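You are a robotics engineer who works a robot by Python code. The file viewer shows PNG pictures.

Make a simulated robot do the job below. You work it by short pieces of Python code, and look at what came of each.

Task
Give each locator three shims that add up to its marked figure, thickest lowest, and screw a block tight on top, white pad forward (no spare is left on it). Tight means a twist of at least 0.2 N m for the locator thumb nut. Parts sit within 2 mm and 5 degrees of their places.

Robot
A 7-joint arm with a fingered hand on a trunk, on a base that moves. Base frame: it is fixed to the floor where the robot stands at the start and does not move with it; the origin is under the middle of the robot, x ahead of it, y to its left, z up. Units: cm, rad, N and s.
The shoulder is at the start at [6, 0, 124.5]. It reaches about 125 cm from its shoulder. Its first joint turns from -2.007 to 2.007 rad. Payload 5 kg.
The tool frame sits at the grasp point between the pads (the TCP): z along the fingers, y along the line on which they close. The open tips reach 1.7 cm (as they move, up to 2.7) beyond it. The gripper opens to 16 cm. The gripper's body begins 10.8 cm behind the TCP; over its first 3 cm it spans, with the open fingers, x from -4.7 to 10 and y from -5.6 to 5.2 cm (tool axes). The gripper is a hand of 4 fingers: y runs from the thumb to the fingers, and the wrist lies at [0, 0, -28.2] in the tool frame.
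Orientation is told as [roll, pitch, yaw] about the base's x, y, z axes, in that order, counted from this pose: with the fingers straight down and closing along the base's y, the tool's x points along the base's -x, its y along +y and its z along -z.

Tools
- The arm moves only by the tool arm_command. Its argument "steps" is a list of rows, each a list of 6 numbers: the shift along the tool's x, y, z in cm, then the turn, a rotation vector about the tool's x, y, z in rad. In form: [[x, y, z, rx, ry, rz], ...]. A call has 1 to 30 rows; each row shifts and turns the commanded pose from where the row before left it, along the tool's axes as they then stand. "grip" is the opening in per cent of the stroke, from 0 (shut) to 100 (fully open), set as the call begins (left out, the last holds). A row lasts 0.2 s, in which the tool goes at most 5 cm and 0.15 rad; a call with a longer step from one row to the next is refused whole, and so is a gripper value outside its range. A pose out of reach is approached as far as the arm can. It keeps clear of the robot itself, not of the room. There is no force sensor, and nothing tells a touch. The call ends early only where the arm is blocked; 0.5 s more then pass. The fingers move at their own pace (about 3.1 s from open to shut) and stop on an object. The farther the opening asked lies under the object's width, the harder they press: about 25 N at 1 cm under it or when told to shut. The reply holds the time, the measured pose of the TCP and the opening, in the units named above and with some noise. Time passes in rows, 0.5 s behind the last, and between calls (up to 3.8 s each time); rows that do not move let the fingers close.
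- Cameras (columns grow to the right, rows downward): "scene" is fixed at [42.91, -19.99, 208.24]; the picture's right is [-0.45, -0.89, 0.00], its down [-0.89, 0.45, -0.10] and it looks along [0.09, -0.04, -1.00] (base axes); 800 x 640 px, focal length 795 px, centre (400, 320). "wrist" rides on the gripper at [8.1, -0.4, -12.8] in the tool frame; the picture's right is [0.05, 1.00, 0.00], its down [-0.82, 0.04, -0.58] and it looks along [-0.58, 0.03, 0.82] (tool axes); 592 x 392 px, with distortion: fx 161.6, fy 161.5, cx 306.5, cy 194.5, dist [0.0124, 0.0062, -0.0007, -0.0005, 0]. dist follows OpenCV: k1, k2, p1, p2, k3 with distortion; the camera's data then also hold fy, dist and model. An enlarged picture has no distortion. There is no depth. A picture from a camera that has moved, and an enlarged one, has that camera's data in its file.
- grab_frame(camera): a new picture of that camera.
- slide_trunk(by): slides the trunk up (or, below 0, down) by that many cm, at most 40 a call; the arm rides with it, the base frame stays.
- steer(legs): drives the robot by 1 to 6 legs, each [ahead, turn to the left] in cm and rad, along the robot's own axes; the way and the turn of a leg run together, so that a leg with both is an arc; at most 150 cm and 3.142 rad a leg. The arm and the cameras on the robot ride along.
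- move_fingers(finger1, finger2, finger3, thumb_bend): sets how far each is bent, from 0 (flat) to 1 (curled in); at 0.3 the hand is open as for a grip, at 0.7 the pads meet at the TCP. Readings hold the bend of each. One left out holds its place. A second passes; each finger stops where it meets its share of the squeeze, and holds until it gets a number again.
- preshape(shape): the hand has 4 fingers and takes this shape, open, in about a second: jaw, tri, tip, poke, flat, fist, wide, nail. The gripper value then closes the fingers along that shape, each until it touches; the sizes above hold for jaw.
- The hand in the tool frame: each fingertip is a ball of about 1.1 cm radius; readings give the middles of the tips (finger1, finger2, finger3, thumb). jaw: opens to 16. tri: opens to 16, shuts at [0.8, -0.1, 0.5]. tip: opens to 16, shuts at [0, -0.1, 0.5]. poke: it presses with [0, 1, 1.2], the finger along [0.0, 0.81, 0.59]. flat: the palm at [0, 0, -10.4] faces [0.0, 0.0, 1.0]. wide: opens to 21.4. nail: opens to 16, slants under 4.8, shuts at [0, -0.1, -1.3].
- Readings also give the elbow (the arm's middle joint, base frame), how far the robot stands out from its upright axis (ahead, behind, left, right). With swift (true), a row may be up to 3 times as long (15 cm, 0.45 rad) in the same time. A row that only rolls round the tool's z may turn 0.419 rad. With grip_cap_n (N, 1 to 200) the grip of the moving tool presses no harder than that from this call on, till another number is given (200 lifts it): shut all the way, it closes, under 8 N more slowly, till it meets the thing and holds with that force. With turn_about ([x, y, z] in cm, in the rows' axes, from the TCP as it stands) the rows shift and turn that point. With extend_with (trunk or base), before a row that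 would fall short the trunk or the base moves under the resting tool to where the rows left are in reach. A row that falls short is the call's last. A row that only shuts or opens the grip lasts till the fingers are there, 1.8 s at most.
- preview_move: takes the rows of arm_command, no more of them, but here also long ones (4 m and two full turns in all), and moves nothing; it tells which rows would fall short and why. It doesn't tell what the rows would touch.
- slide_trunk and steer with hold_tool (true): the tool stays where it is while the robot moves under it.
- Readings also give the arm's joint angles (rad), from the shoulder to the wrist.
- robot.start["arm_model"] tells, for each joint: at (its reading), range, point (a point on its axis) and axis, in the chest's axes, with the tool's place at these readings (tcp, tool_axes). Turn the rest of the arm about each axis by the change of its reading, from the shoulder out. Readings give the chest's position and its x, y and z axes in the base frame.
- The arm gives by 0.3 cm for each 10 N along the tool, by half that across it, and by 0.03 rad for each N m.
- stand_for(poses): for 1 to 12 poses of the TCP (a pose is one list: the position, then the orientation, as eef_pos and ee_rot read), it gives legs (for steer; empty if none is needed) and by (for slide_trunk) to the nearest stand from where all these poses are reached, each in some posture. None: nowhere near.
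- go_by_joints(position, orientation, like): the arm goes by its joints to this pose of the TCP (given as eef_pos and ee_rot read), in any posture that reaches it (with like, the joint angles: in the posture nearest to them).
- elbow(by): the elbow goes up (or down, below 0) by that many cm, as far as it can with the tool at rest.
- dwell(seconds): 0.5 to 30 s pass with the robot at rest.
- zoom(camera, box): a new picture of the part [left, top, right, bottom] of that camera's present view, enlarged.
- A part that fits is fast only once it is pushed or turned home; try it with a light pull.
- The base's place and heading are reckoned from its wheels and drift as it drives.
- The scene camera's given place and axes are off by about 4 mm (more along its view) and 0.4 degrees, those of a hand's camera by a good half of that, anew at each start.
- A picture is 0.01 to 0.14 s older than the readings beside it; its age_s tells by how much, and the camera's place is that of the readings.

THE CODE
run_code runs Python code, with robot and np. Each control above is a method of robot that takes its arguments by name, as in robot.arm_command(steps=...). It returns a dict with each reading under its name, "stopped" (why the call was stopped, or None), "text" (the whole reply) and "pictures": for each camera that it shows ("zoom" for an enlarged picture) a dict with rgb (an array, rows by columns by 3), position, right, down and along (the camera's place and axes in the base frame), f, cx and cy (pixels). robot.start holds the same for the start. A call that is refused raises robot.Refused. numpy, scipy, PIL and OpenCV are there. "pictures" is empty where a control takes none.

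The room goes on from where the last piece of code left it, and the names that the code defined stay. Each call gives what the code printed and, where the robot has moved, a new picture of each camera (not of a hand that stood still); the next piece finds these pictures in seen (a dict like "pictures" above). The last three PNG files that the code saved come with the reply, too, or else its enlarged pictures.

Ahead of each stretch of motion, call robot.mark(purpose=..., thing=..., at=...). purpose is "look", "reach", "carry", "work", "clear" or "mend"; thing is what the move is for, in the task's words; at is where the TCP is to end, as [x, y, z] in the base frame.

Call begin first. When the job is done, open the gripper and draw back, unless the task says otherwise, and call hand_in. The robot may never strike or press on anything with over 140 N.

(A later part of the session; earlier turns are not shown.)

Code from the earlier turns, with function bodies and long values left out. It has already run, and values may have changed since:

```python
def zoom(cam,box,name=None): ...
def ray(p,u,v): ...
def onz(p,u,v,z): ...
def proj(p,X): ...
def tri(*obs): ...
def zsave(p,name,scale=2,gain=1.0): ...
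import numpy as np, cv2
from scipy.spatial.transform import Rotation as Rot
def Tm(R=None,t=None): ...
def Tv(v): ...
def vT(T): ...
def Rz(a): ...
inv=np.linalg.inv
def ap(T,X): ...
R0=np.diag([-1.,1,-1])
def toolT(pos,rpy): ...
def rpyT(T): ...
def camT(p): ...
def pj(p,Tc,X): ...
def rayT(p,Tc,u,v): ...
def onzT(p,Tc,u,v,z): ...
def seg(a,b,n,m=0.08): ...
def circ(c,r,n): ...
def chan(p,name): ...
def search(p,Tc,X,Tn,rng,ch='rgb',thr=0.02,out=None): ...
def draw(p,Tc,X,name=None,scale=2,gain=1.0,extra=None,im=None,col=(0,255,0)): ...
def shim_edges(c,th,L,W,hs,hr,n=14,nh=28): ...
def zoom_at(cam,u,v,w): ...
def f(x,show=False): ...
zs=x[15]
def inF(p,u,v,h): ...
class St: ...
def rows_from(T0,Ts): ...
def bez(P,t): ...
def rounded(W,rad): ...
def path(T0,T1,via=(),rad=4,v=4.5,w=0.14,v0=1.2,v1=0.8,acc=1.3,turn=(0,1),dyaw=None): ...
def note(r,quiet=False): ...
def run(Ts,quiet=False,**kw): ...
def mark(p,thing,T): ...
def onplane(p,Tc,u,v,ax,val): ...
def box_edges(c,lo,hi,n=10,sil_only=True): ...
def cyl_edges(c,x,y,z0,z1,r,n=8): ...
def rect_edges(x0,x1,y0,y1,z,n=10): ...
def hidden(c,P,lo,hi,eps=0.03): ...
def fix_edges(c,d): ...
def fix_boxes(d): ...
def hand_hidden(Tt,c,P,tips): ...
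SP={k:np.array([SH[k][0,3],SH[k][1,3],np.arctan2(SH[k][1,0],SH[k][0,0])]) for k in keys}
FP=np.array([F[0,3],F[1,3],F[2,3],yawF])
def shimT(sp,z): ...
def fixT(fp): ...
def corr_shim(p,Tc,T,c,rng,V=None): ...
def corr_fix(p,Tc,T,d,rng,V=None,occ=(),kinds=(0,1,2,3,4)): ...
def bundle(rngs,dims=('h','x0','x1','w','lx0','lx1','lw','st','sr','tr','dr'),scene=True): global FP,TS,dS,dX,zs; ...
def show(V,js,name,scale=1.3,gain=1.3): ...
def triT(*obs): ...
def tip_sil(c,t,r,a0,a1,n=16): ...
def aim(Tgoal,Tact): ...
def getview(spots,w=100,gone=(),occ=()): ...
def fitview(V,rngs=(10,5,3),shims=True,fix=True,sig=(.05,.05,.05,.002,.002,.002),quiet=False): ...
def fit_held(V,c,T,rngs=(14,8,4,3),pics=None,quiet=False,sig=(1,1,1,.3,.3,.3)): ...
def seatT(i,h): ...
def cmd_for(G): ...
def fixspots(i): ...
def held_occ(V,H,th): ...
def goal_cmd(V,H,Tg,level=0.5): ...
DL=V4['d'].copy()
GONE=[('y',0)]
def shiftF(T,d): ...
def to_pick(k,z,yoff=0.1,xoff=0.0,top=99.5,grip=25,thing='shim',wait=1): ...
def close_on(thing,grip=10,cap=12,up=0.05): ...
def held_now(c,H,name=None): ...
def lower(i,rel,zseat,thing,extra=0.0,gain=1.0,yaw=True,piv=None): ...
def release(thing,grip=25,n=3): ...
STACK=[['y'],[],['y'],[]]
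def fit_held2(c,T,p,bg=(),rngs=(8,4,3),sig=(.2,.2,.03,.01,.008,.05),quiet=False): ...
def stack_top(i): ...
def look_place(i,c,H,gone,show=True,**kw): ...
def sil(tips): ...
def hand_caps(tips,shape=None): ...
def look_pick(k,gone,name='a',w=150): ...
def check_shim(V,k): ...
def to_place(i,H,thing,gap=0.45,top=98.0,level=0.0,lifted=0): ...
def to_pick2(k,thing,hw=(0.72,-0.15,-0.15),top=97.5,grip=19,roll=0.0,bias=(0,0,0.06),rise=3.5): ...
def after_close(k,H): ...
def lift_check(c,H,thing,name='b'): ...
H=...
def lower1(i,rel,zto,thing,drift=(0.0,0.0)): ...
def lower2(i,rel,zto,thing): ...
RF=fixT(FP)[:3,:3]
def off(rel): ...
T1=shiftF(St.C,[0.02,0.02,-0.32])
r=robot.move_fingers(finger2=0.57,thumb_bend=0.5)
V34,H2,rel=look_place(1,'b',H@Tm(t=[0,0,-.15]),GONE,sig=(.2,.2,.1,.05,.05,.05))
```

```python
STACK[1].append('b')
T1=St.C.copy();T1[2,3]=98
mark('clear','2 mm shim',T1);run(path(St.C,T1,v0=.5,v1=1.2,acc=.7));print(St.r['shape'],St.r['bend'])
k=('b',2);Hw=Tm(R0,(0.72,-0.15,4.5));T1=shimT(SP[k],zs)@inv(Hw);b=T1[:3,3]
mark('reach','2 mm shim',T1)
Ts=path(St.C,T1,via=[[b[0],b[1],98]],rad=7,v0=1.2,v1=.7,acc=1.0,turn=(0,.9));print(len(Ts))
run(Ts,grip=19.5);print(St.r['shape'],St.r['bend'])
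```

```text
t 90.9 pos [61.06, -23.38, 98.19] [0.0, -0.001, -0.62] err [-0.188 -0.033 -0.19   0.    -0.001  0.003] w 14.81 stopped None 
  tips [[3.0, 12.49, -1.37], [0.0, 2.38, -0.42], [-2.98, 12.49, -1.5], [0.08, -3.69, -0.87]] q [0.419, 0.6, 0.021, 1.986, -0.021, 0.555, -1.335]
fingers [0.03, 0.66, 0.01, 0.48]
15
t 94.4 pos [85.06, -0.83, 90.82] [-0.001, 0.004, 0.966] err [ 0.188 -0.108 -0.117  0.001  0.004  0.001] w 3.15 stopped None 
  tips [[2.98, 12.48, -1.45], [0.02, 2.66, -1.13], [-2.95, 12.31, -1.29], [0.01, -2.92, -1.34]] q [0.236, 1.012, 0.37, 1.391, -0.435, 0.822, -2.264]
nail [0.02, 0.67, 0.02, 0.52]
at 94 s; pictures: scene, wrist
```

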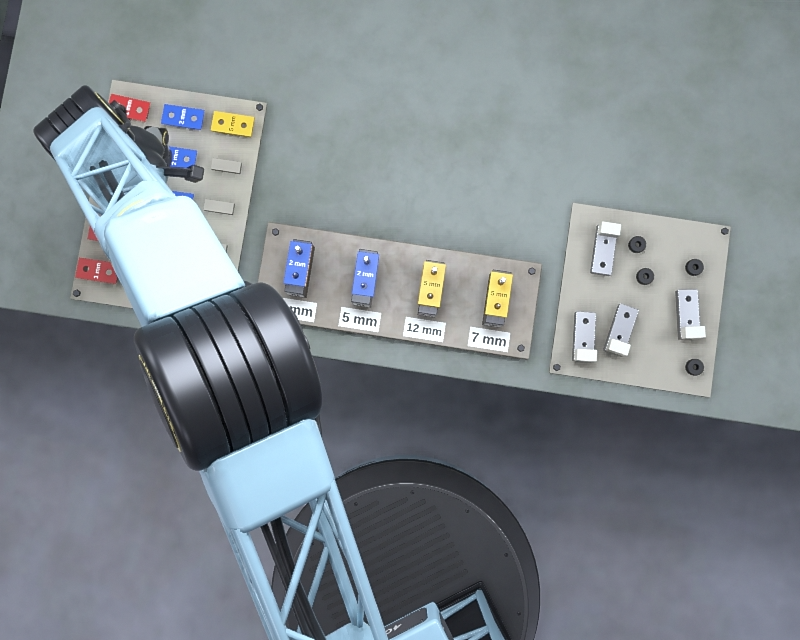

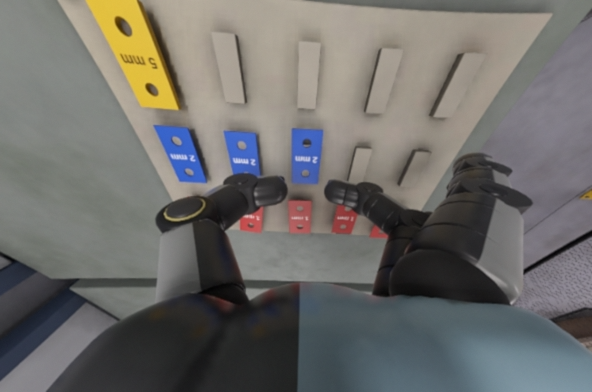

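```python
V35,H=look_pick(('b',2),GONE)
G=shimT(SP['b',2],zs)@inv(Tm(R0,[0.72,-0.15,-0.15]));T1=aim(G,V35['A']);T1[:3,:3]=St.C[:3,:3]
b=T1[:3,3];mark('reach','2 mm shim',T1)
run(path(St.C,T1,via=[[b[0],b[1],b[2]+2.5]],rad=2,v=2,v0=.8,v1=.35,acc=.5))
V36,H=look_pick(('b',2),GONE);check_shim(V36,('b',3))
def pinch(k,H,thing,want=-0.13,grip=12,cap=6):
    close_on(thing,grip=grip,cap=cap,up=float(np.clip(want-H[2,3],-0.2,0.1)));print(St.r['bend'])
    w=St.r['width'];r=robot.move_fingers(finger1=0.0,finger3=0.0);note(r)
    return after_close(k,H),w
if abs(H[1,3]+0.13)<0.2 and abs(H[2,3]+0.13)<0.15:
    H,w=pinch(('b',2),H,'2 mm shim')
```

```text
view n 724 med 0.34 d [ 0.077  0.123 -0.028  0.002  0.001  0.001] act [85.066 -0.764 90.633] [-0.001  0.003  0.967]
held n 145 med 0.22 pos [ 0.564 -0.067  4.47 ] rot [-0.001 -0.003 -0.   ]
t 95.7 pos [85.19, -0.64, 86.19] [-0.001, 0.002, 0.966] err [ 0.089 -0.183 -0.067  0.001  0.002  0.001] w 3.15 stopped None 
  tips [[2.98, 12.48, -1.45], [0.02, 2.66, -1.13], [-2.95, 12.31, -1.29], [0.01, -2.92, -1.34]] q [0.222, 1.075, 0.353, 1.374, -0.452, 0.775, -2.25]
view n 589 med 0.36 d [ 0.092  0.027 -0.034  0.001  0.001  0.001] act [85.087 -0.549 86.105] [0.    0.005 0.966]
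held n 138 med 0.18 pos [ 0.768 -0.18  -0.068] rot [ 0.    -0.006 -0.001]
('b', 3) moved [ 0.079 -0.101 -0.152  0.011 -0.011  0.008]
t 97.0 pos [85.18, -0.64, 86.24] [0.003, 0.002, 0.966] err [ 0.094 -0.174 -0.178 -0.003  0.002  0.001] w 2.31 stopped None 
  tips [[3.04, 10.97, -0.38], [-0.04, 2.12, -1.27], [-2.99, 11.04, -0.25], [0.08, -2.46, -1.39]] q [0.223, 1.077, 0.356, 1.37, -0.45, 0.78, -2.253]
[0.14, 0.7, 0.12, 0.54]
t 98.0 pos [85.23, -0.65, 86.23] [0.001, 0.001, 0.965] err [ 0.074 -0.221 -0.168 -0.001  0.001  0.002] w 12.97 stopped None 
  tips [[2.96, 11.66, -0.92], [-0.04, 2.12, -1.27], [-2.98, 11.21, -0.51], [0.02, -2.39, -1.42]] q [0.222, 1.075, 0.354, 1.37, -0.452, 0.777, -2.25]
view n 576 med 0.32 d [ 0.093  0.016 -0.033  0.002  0.     0.   ] act [85.143 -0.563 86.152] [-0.001  0.003  0.964]
held n 120 med 0.17 pos [ 0.788 -0.13   0.001] rot [ 0.003 -0.007 -0.012]
moved [ 0.01  -0.003 -0.049 -0.003 -0.004  0.01 ] [0.09, 0.7, 0.11, 0.54]
at 98 s; pictures: scene, wrist, a.png
```

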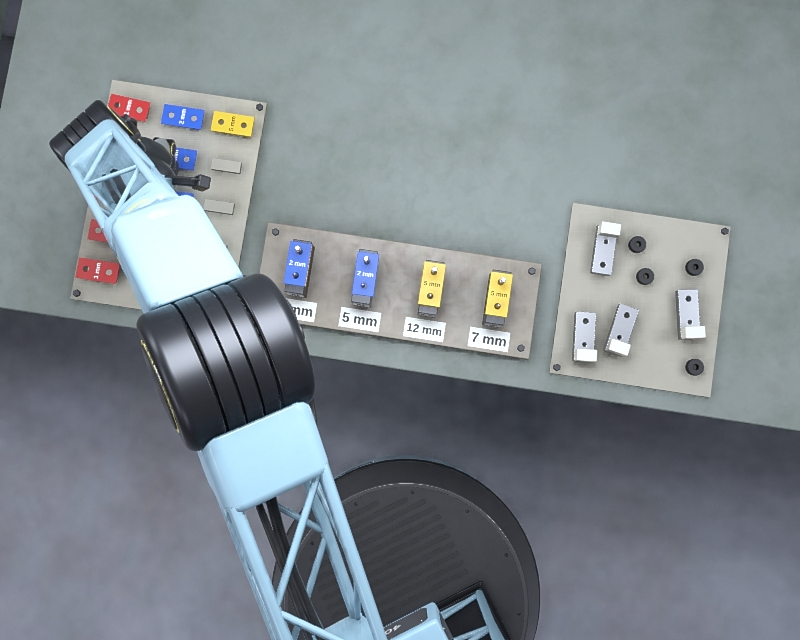

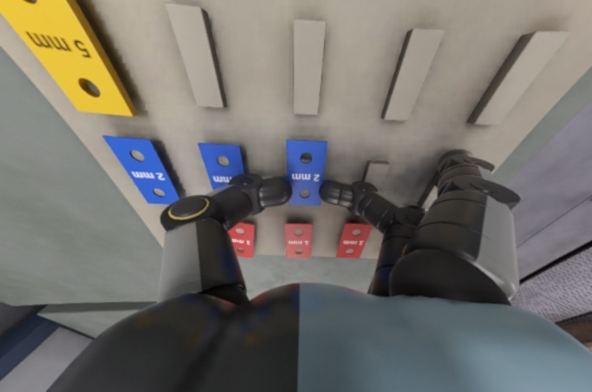

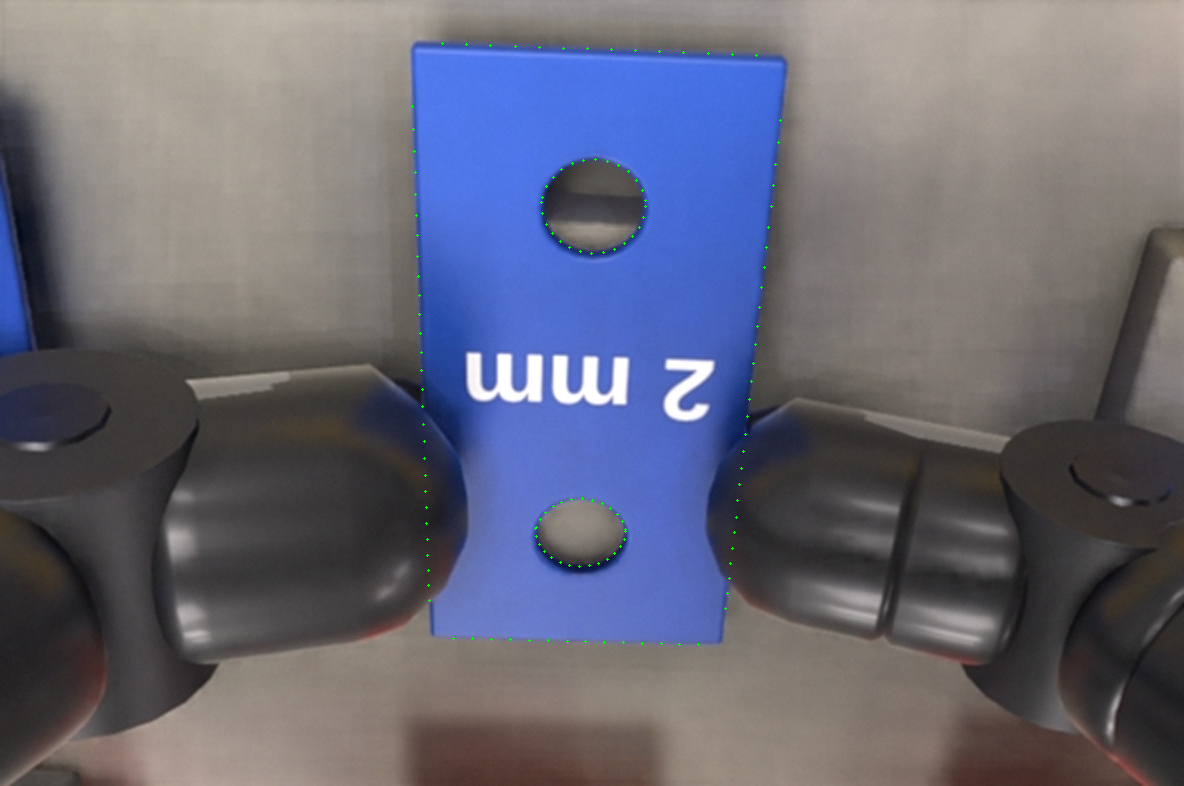

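```python
GONE.append(('b',2))
BP=np.array([0.0,0.0,0.05])+RF@np.array([0.05,0.09,0]);BIAS=BP
H,ok=lift_check('b',H,'2 mm shim')
if ok:
    to_place(1,H,'2 mm shim',gap=0.35,lifted=2);print(St.r['bend'])
    V37,H,rel=look_place(1,'b',H,GONE,sig=(.2,.2,.03,.015,.015,.05))
```

```text
t 99.1 pos [84.98, -0.58, 88.01] [0.0, 0.002, 0.969] err [ 0.159  0.024  0.052  0.     0.002 -0.002] w 13.56 stopped None 
  tips [[2.94, 12.27, -1.25], [-0.04, 2.12, -1.27], [-2.95, 11.78, -0.87], [-0.03, -2.53, -1.42]] q [0.227, 1.047, 0.361, 1.384, -0.449, 0.792, -2.251]
[0.03, 0.7, 0.06, 0.54]
held n 118 med 0.17 pos [ 0.786 -0.139  0.019] rot [-0.    -0.009 -0.012]
slip [ 0.001 -0.009 -0.019  0.003 -0.002  0.   ] True
rows 18
t 103.3 pos [61.0, -23.38, 95.21] [-0.006, -0.001, -0.63] err [-0.063 -0.059 -0.224  0.006 -0.001 -0.001] w 13.67 stopped None 
  tips [[3.03, 12.38, -1.45], [-0.04, 2.12, -1.27], [-2.95, 11.78, -0.87], [-0.09, -2.4, -1.37]] q [0.412, 0.653, 0.016, 1.984, -0.028, 0.508, -1.316]
[0.02, 0.7, 0.06, 0.54]
view n 356 med 0.29 d [ 0.063 -0.045  0.063 -0.     0.001 -0.   ] act [ 61.058 -23.222  95.062] [-0.004  0.003 -0.631]
held n 80 med 0.18 pos [ 0.761 -0.138  0.04 ] rot [-0.003 -0.002 -0.012]
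in fixture [-0.006  0.014  8.648 -0.001  0.001  0.001] stud hole [-0.006  0.015  0.356] seat 5.2
at 103 s; pictures: scene, wrist, b.png, a.png
```

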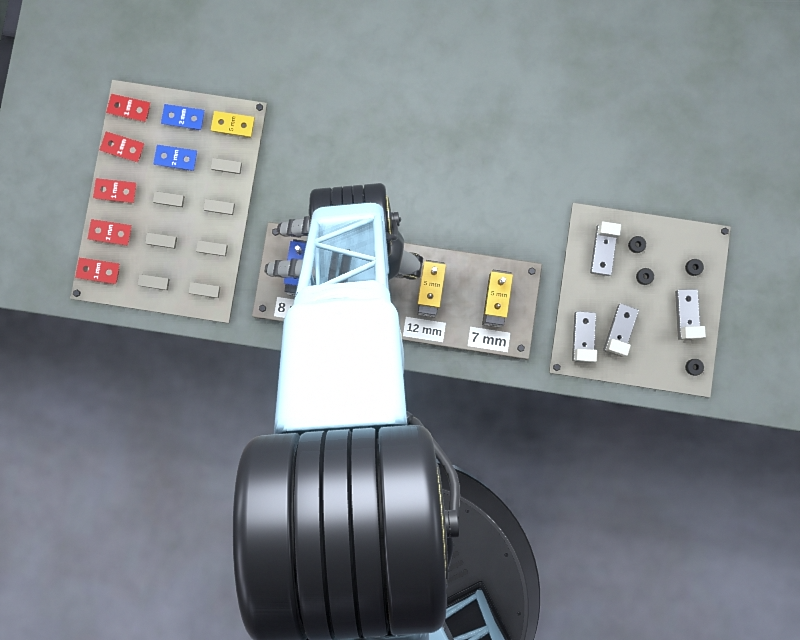

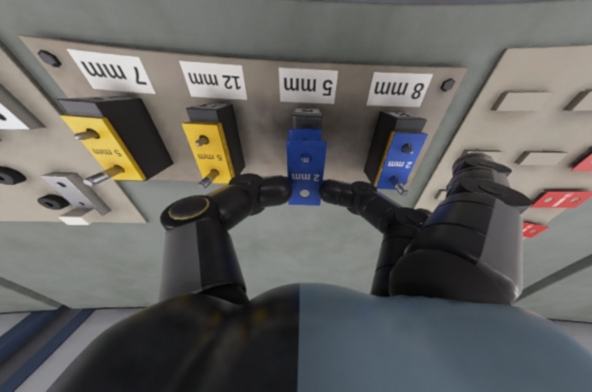

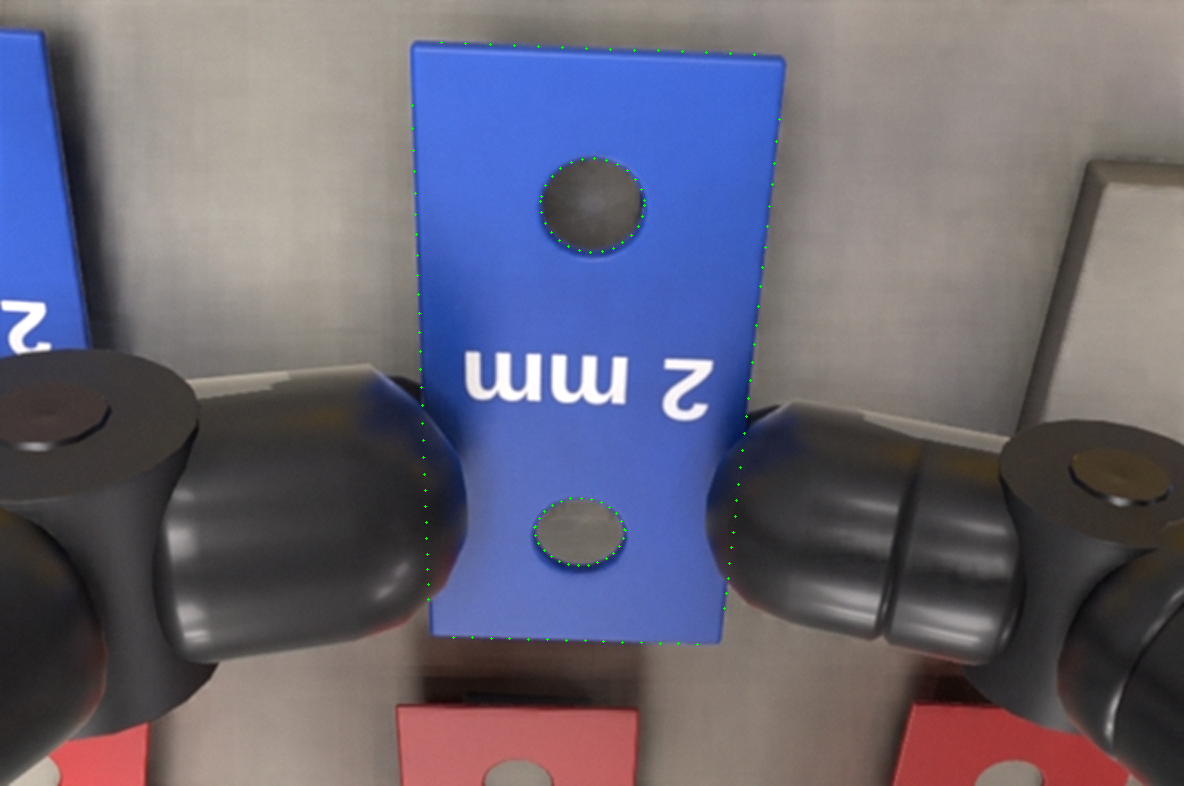

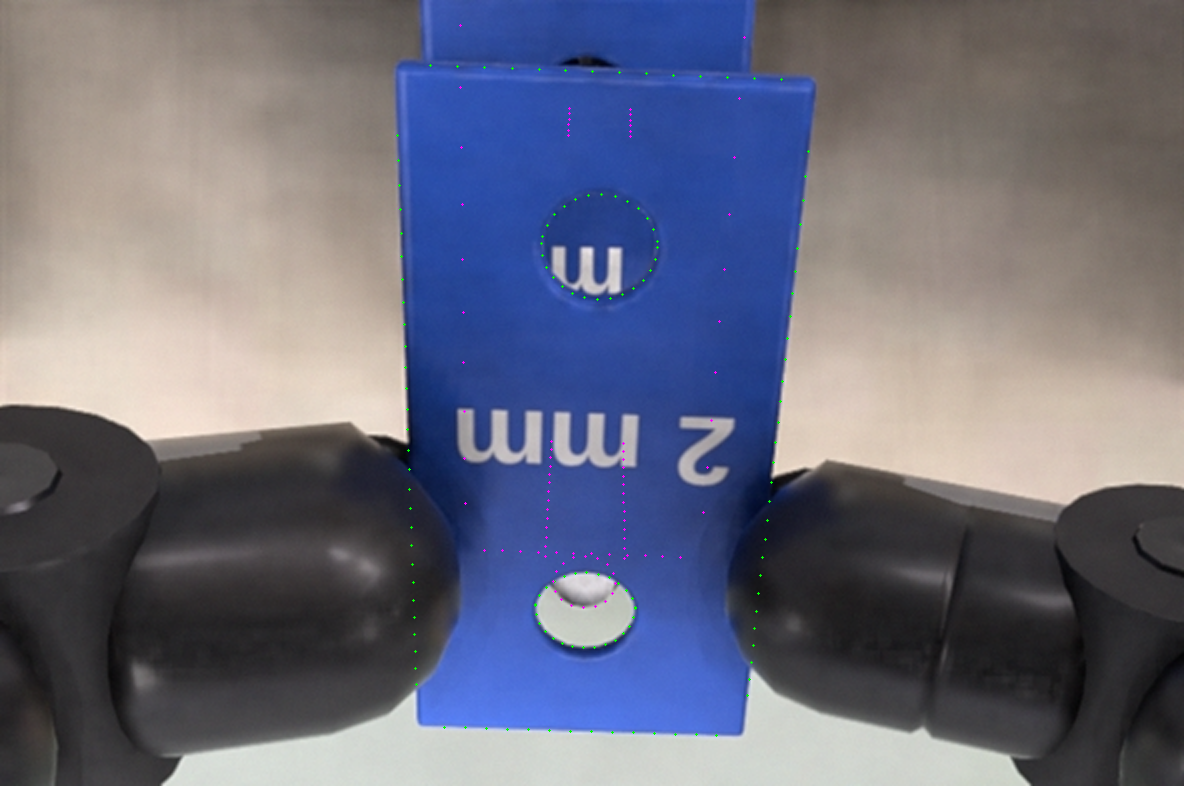

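```python
def ey(V): return (ap(inv(fixT(FP)),V['A'][:3,3])-ap(inv(fixT(FP)),V['C'][:3,3]))[1]
def lat(V,rel,tol=0.02):
    o=off(rel);dx=-o[0] if abs(o[0])>tol else 0;dy=-o[1] if abs(o[1])>tol else 0
    e=ey(V)
    if dy>0: dy+=0.5*np.clip(e-0.04,0,.1)
    elif dy<0: dy-=0.5*np.clip(0.14-e,0,.1)
    return dx,dy
def insert(i,c,H,V,rel,thing,zrel,look=None,zstep=7.12):
    look=look or (lambda: look_place(i,c,H,GONE,sig=(.2,.2,.03,.02,.02,.05)))
    dx,dy=lat(V,rel);L=off(rel)[2]-zstep;C=St.C.copy();e=vT(rel)
    if abs(e[5])>0.015:
        q=ap(seatT(i,0)@rel,[1.8,0,0]);C=Tm(t=q)@Tm(Rz(-e[5]))@Tm(t=-q)@C
    d=([.03] if max(abs(dx),abs(dy))>.06 else [])+[.2]+list(np.linspace(.2,L,4)[1:])
    Ts=[shiftF(C,[dx,dy,-x]) for x in d];mark('carry',thing,Ts[-1]);run(Ts,quiet=True)
    V,H2,rel=look()
    if abs(off(rel)[2]-zstep)>0.25: print('NOT DOWN');return V,H2,rel,False
    for n in range(3):
        if np.linalg.norm(off(rel)[:2])<0.047: break
        dx,dy=lat(V,rel);T1=shiftF(St.C,[dx*.8,dy,-0.04]);mark('carry',thing,T1);run([T1],quiet=True);V,H2,rel=look()
    if np.linalg.norm(off(rel)[:2])>0.058: print('NOT CENTRED');return V,H2,rel,False
    L=vT(rel)[2]-zrel;Ts=[shiftF(St.C,[0,0,-L*s]) for s in (.15,.4,.72,.92,1)];mark('carry',thing,Ts[-1]);run(Ts)
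    V,H2,rel=look();ok=abs(ap(inv(fixT(FP)),(V['A']@H)[:3,3])[2]-zrel)<0.2
    return V,H2,rel,ok
V38,H2,rel,ok=insert(1,'b',H,V37,rel,'2 mm shim',stack_top(1)+0.2);print(ok)
```

```text
view n 337 med 0.23 d [ 0.067  0.122  0.054 -0.001  0.002  0.   ] act [ 61.121 -23.204  93.461] [-0.005  0.004 -0.63 ]
held n 52 med 0.13 pos [ 0.738 -0.134  0.05 ] rot [-0.006  0.004 -0.013]
in fixture [0.057 0.067 7.038 0.001 0.008 0.002] stud hole [ 0.057  0.071 -1.266] seat 5.2
view n 357 med 0.23 d [ 0.166 -0.006  0.197 -0.001  0.003 -0.   ] act [ 60.993 -23.292  93.473] [-0.005  0.003 -0.63 ]
held n 52 med 0.12 pos [ 0.742 -0.134  0.047] rot [-0.005  0.004 -0.013]
in fixture [ 0.    -0.078  7.053  0.     0.006  0.001] stud hole [ 0.    -0.076 -1.249] seat 5.2
view n 349 med 0.22 d [ 0.085  0.077  0.18  -0.     0.001  0.001] act [ 61.091 -23.156  93.422] [-0.005  0.003 -0.63 ]
held n 51 med 0.15 pos [ 0.742 -0.14   0.048] rot [-0.006  0.004 -0.012]
in fixture [0.001 0.082 7.001 0.001 0.007 0.001] stud hole [ 0.001  0.084 -1.302] seat 5.2
view n 348 med 0.2 d [ 0.023  0.017  0.002 -0.     0.002  0.   ] act [ 61.038 -23.224  93.38 ] [-0.005  0.002 -0.63 ]
held n 51 med 0.09 pos [ 0.743 -0.134  0.047] rot [-0.005  0.003 -0.013]
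in fixture [-0.003  0.004  6.96   0.001  0.005  0.001] stud hole [-0.003  0.006 -1.341] seat 5.2
t 107.5 pos [60.98, -23.43, 91.95] [-0.006, 0.0, -0.629] err [-0.121 -0.051 -0.17   0.006 -0.    -0.002] w 13.59 stopped None 
  tips [[3.0, 12.22, -1.37], [-0.04, 2.12, -1.27], [-2.95, 11.78, -0.87], [-0.09, -2.4, -1.37]] q [0.414, 0.707, 0.016, 1.983, -0.033, 0.456, -1.312]
view n 306 med 0.2 d [ 0.237 -0.014  0.019  0.     0.002  0.001] act [ 60.985 -23.272  91.899] [-0.005  0.003 -0.63 ]
held n 28 med 0.23 pos [ 0.689 -0.091  0.039] rot [-0.029  0.002 -0.034]
in fixture [ 0.036 -0.025  5.487  0.024  0.005  0.023] stud hole [ 0.035  0.017 -2.812] seat 5.2
True
at 108 s; pictures: scene, wrist, a.png
```

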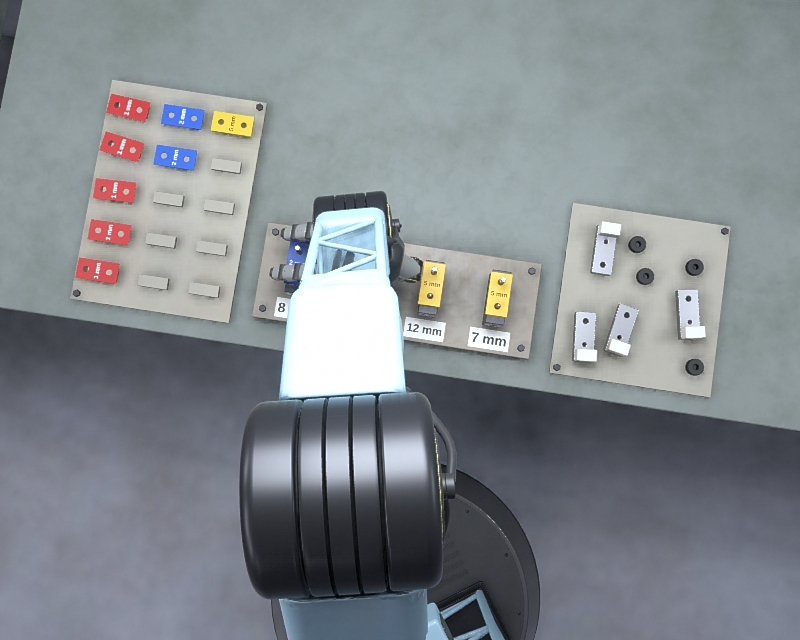

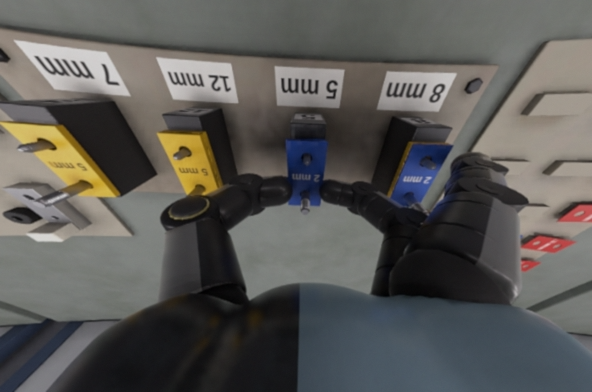

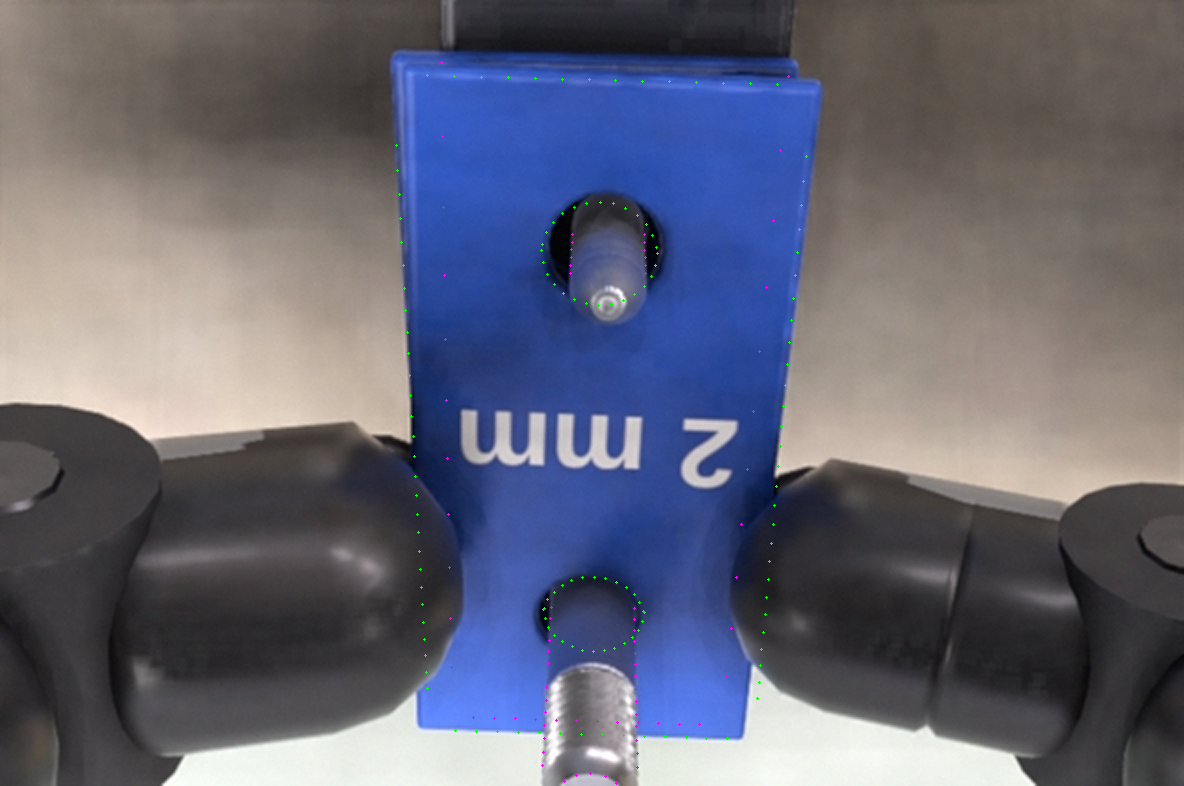

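```python
def lat(V,rel,tol=0.025):
    o=off(rel);return (-o[0] if abs(o[0])>tol else 0),(-o[1]*0.9 if abs(o[1])>tol else 0)
def let_go(i,c,H,thing,grip=20,dz=-0.1):
    T1=shiftF(St.C,[0,0,dz]);mark('clear',thing,Tm(t=[0,0,5])@T1);run([T1,T1],grip=grip)
    if St.r['width']<2.9: run([T1])
    V=getview(fixspots(i)[1:],gone=GONE);V['d']=DL.copy();fitview(V,sig=(.2,.2,.2,.003,.003,.003),rngs=(14,7,4,3))
    p=zoom_at('wrist',306,175,116);Hs=inv(V['A'])@seatT(i,stack_top(i));H2=fit_held2(c,Hs,p,sig=(.2,.2,.2,.03,.03,.05))
    rel=inv(seatT(i,0))@V['A']@H2;print('left at',vT(rel),'seat',stack_top(i));zsave(p,'c',1.5,1.5);STACK[i].append(c)
    return St.r['width']>2.9
if let_go(1,'b',H,'2 mm shim'):
    to_pick2(('b',3),'2 mm shim',grip=19.5,rise=3.8)
    V39,H=look_pick(('b',3),GONE);check_shim(V39,('b',4))
```

```text
t 108.9 pos [60.81, -23.35, 91.91] [-0.006, 0.0, -0.629] err [ 0.063 -0.087 -0.23   0.006 -0.    -0.002] w 2.96 stopped None 
  tips [[3.0, 12.22, -1.37], [0.04, 2.54, -1.14], [-2.95, 11.78, -0.87], [-0.02, -2.8, -1.55]] q [0.414, 0.707, 0.016, 1.983, -0.033, 0.452, -1.312]
view n 292 med 0.2 d [ 0.037  0.104  0.098 -0.001  0.003  0.001] act [ 60.903 -23.223  91.804] [-0.005  0.003 -0.631]
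held n 98 med 0.22 pos [ 0.651 -0.094  0.228] rot [-0.001 -0.005  0.001]
left at [-0.022 -0.036  5.203 -0.005 -0.002 -0.012] seat 5.2
rows 18
t 112.9 pos [91.16, -4.1, 86.14] [-0.003, 0.002, 0.954] err [ 0.036 -0.054 -0.147  0.003  0.002 -0.002] w 3.17 stopped None 
  tips [[3.02, 12.38, -1.4], [-0.05, 2.65, -1.18], [-2.98, 12.44, -1.51], [0.08, -2.85, -1.41]] q [0.236, 1.183, 0.372, 1.124, -0.443, 0.906, -2.33]
view n 552 med 0.35 d [0.056 0.04  0.027 0.001 0.003 0.   ] act [91.182 -4.059 86.142] [-0.003  0.004  0.953]
held n 138 med 0.16 pos [ 0.703 -0.101 -0.027] rot [-0.003 -0.004  0.001]
('b', 4) moved [ 0.083 -0.103 -0.171  0.009 -0.005  0.004]
at 113 s; pictures: scene, wrist, c.png, a.png
```

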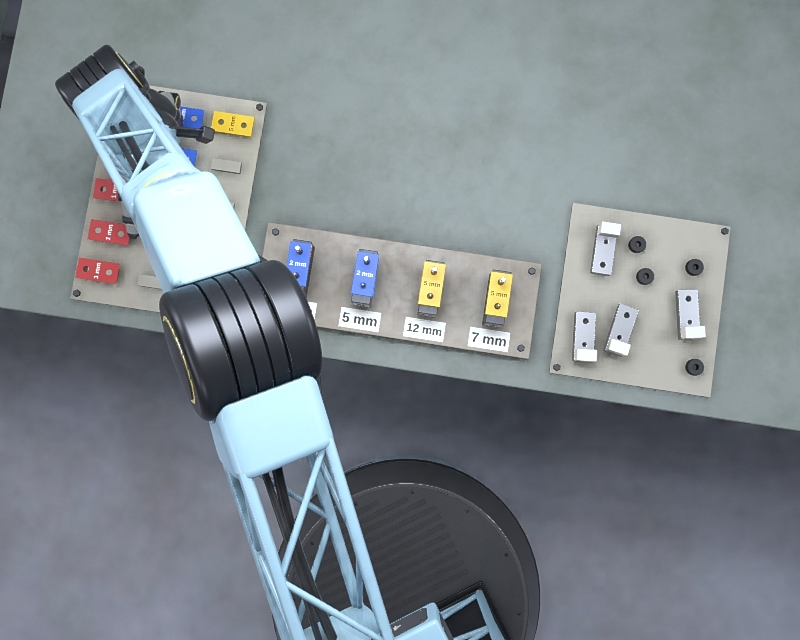

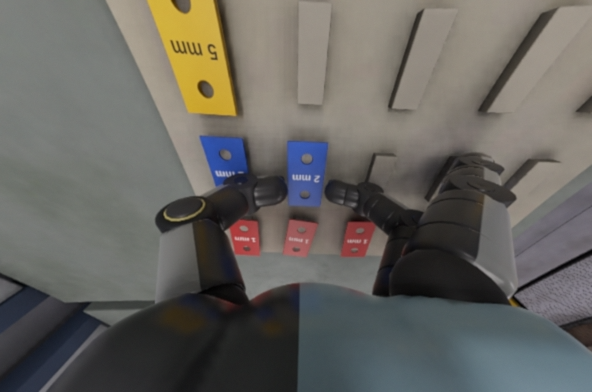

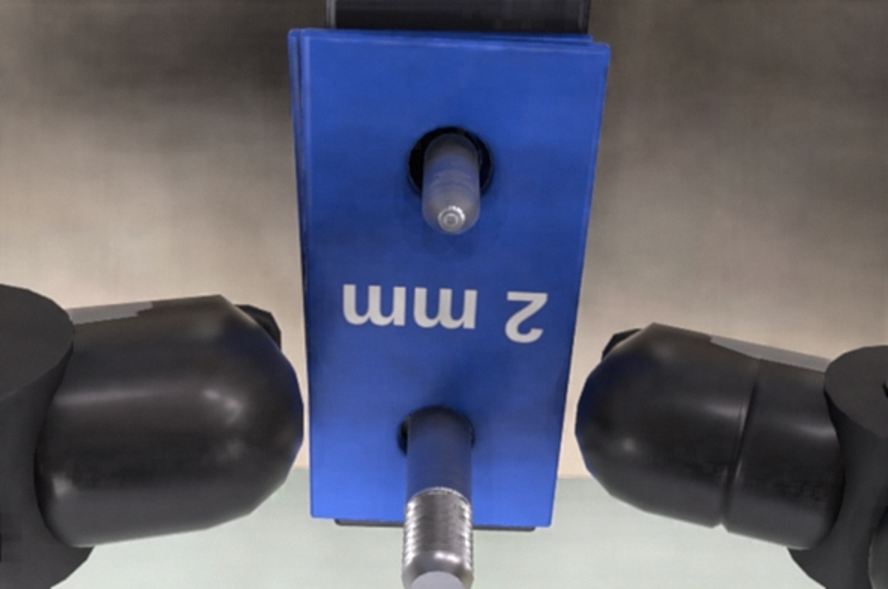

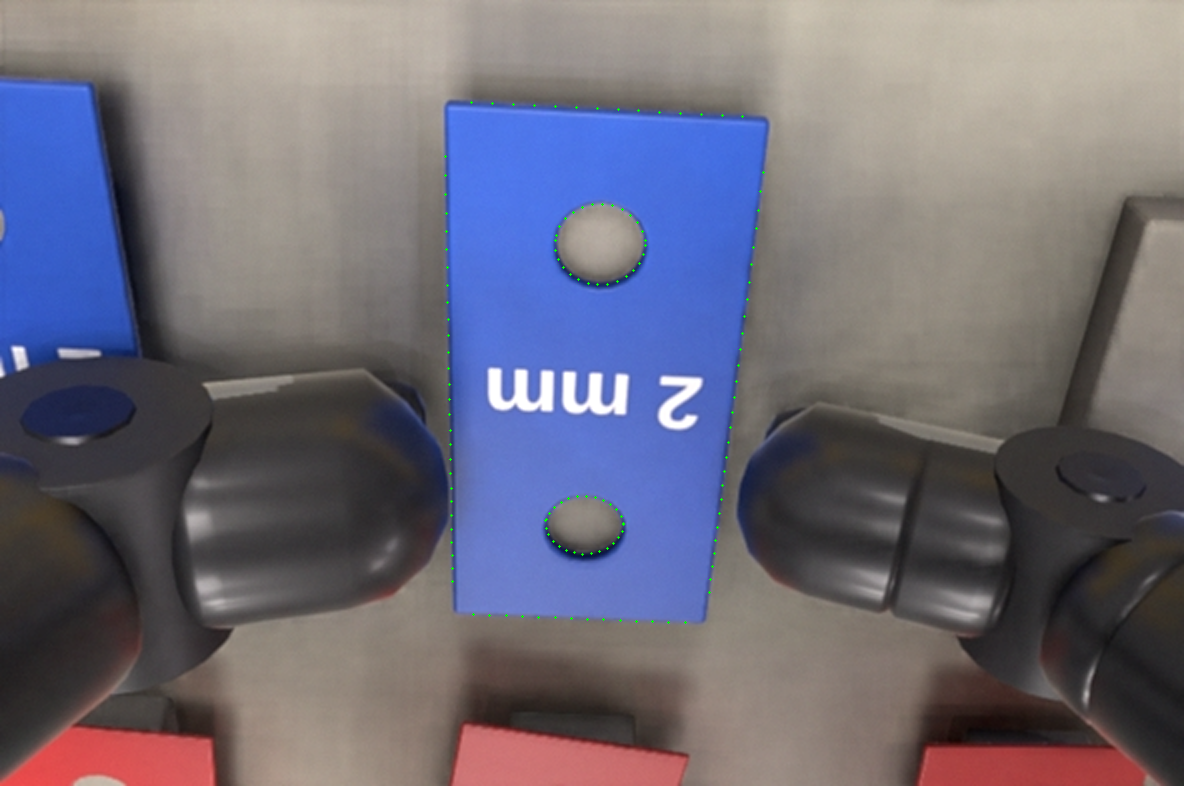

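```python
H,w=pinch(('b',3),H,'2 mm shim',want=-0.15);GONE.append(('b',3))
assert 2.1<w<2.6
H,ok=lift_check('b',H,'2 mm shim')
if ok:
    to_place(2,H,'2 mm shim',gap=0.35,lifted=2);print(St.r['bend'])
    V40,H,rel=look_place(2,'b',H,GONE,sig=(.2,.2,.03,.015,.015,.05))
```

```text
t 113.8 pos [91.11, -4.21, 86.05] [-0.002, 0.002, 0.954] err [ 0.155 -0.077 -0.18   0.002  0.002 -0.002] w 2.58 stopped None 
  tips [[2.95, 12.11, -1.17], [0.05, 2.25, -1.26], [-3.07, 12.08, -1.12], [0.01, -2.51, -1.47]] q [0.236, 1.185, 0.372, 1.124, -0.443, 0.908, -2.328]
[0.04, 0.7, 0.06, 0.54]
t 114.8 pos [91.14, -4.23, 86.08] [-0.003, 0.002, 0.954] err [ 0.154 -0.113 -0.21   0.003  0.002 -0.002] w 13.77 stopped None 
  tips [[2.93, 12.52, -1.55], [0.07, 2.06, -1.18], [-2.99, 12.23, -1.32], [0.01, -2.58, -1.45]] q [0.236, 1.185, 0.372, 1.124, -0.443, 0.906, -2.328]
view n 469 med 0.3 d [ 0.077  0.024  0.013  0.001  0.002 -0.001] act [91.199 -4.065 86.119] [-0.003  0.002  0.953]
held n 120 med 0.19 pos [ 0.722 -0.145 -0.024] rot [-0.002 -0.006 -0.008]
moved [ 0.014 -0.061 -0.058 -0.001 -0.003  0.009] [0.01, 0.71, 0.04, 0.54]
t 115.9 pos [91.08, -4.14, 87.91] [-0.003, 0.002, 0.954] err [ 0.115 -0.012 -0.04   0.003  0.002 -0.002] w 13.77 stopped None 
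  tips [[2.93, 12.52, -1.55], [0.07, 2.06, -1.18], [-2.99, 12.23, -1.32], [0.01, -2.58, -1.45]] q [0.239, 1.157, 0.377, 1.138, -0.44, 0.922, -2.328]
[0.01, 0.71, 0.04, 0.54]
held n 119 med 0.22 pos [ 0.721 -0.149 -0.002] rot [ 0.    -0.01  -0.007]
slip [ 0.001 -0.005 -0.022 -0.003 -0.004 -0.001] True
rows 19
t 120.0 pos [55.23, -31.24, 95.07] [-0.003, 0.003, -0.623] err [ 0.011  0.176 -0.106  0.003  0.003 -0.003] w 13.77 stopped None 
  tips [[2.93, 12.52, -1.55], [0.07, 2.06, -1.18], [-2.99, 12.23, -1.32], [0.01, -2.58, -1.45]] q [0.593, 0.639, 0.033, 2.021, -0.049, 0.483, -1.471]
[0.01, 0.71, 0.04, 0.54]
view n 340 med 0.25 d [0.066 0.01  0.054 0.001 0.    0.   ] act [ 55.241 -31.188  94.971] [-0.004  0.003 -0.624]
held n 117 med 0.36 pos [ 0.72  -0.155  0.001] rot [-0.001 -0.01  -0.007]
in fixture [-0.08   0.128  8.597 -0.003 -0.007  0.002] stud hole [-0.08   0.131  0.319] seat 5.3
at 120 s; pictures: scene, wrist, b.png, a.png
```

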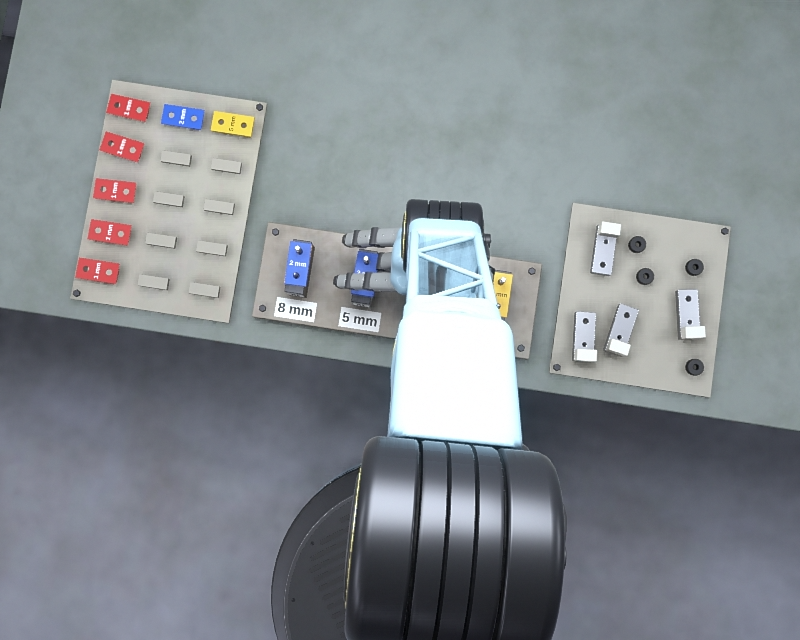

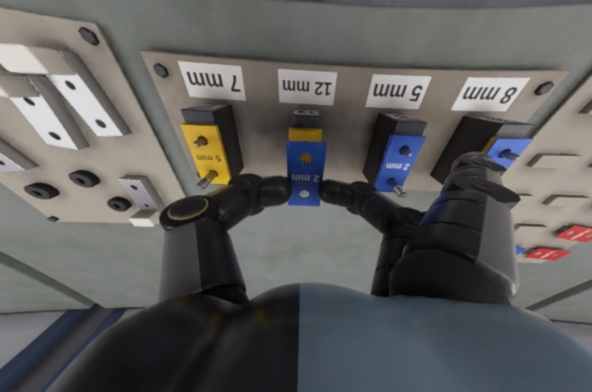

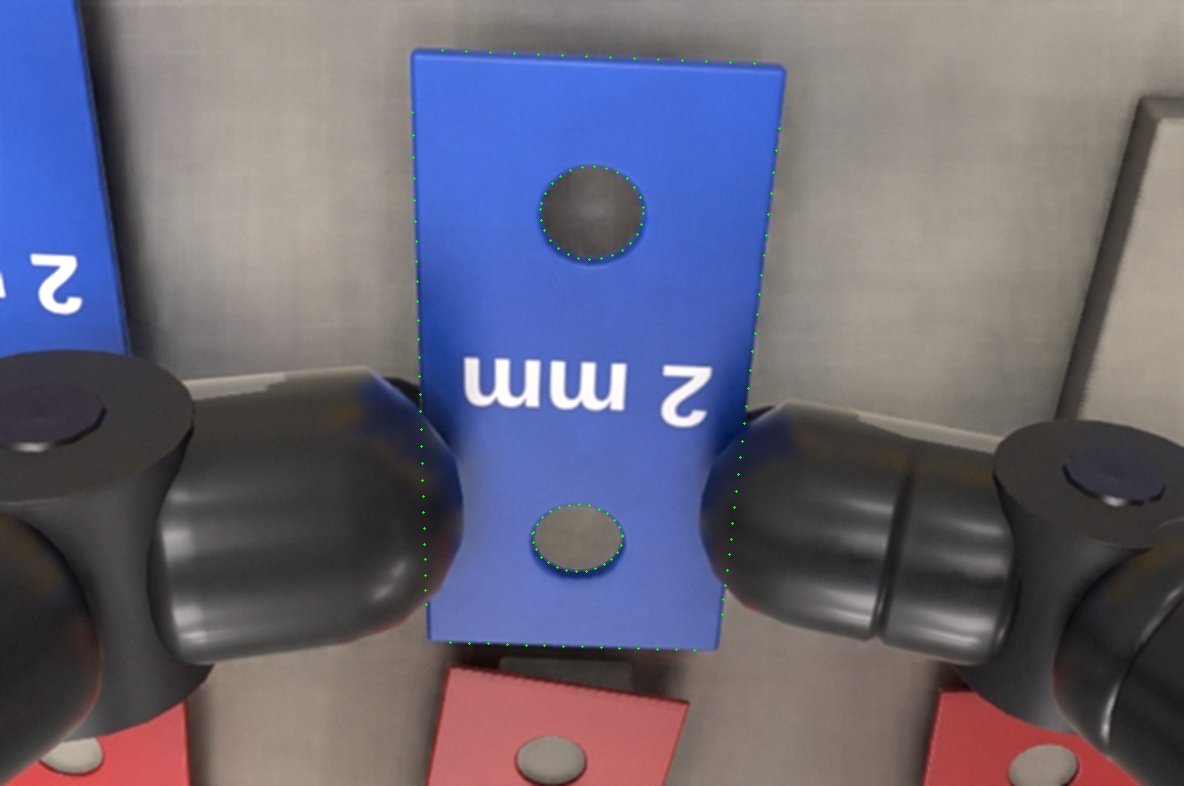

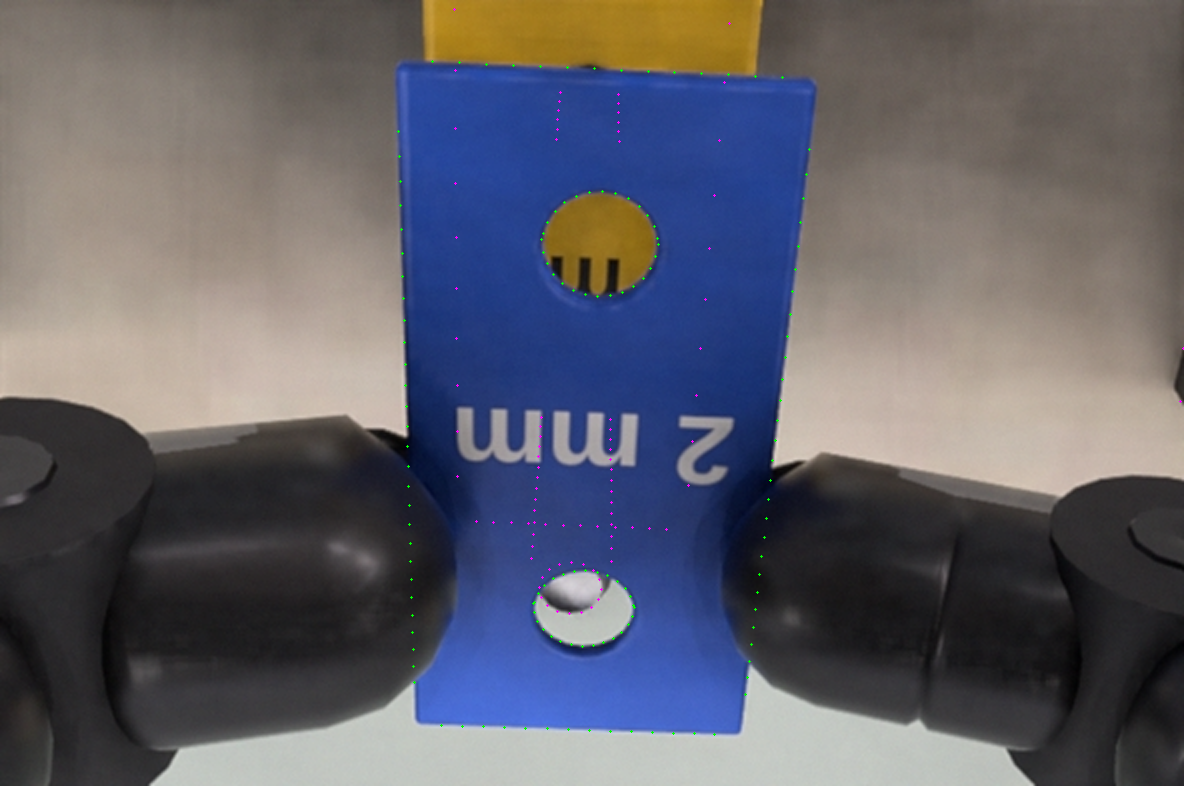

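```python
V41,H2,rel,ok=insert(2,'b',H,V40,rel,'2 mm shim',stack_top(2)+0.15);print(ok)
```

```text
view n 328 med 0.15 d [ 0.045  0.085  0.104  0.002  0.002 -0.001] act [ 55.283 -31.377  93.458] [-0.004  0.003 -0.623]
held n 102 med 0.29 pos [ 0.727 -0.143 -0.004] rot [ 0.003 -0.01  -0.008]
in fixture [ 0.058  0.01   7.089 -0.007 -0.007  0.004] stud hole [ 0.058  0.016 -1.188] seat 5.3
view n 343 med 0.18 d [0.04  0.082 0.119 0.001 0.001 0.   ] act [ 55.184 -31.349  93.432] [-0.004  0.003 -0.623]
held n 106 med 0.3 pos [ 0.726 -0.142 -0.003] rot [ 0.002 -0.01  -0.009]
in fixture [-0.038 -0.024  7.062 -0.006 -0.007  0.004] stud hole [-0.038 -0.016 -1.216] seat 5.3
t 123.2 pos [55.12, -31.61, 92.1] [-0.005, -0.001, -0.624] err [-0.082 -0.07  -0.278  0.005 -0.001 -0.002] w 13.73 stopped None 
  tips [[2.93, 12.52, -1.55], [0.07, 2.06, -1.18], [-2.99, 12.23, -1.32], [0.01, -2.58, -1.45]] q [0.595, 0.691, 0.031, 2.018, -0.056, 0.433, -1.47]
view n 294 med 0.15 d [ 0.085  0.09   0.052 -0.001  0.001  0.   ] act [ 55.156 -31.405  91.962] [-0.004  0.002 -0.623]
held n 95 med 0.23 pos [ 0.726 -0.12  -0.003] rot [ 0.004 -0.01  -0.012]
in fixture [-0.029 -0.065  5.591 -0.008 -0.008  0.008] stud hole [-0.029 -0.051 -2.685] seat 5.3
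True
at 123 s; pictures: scene, wrist, a.png
```

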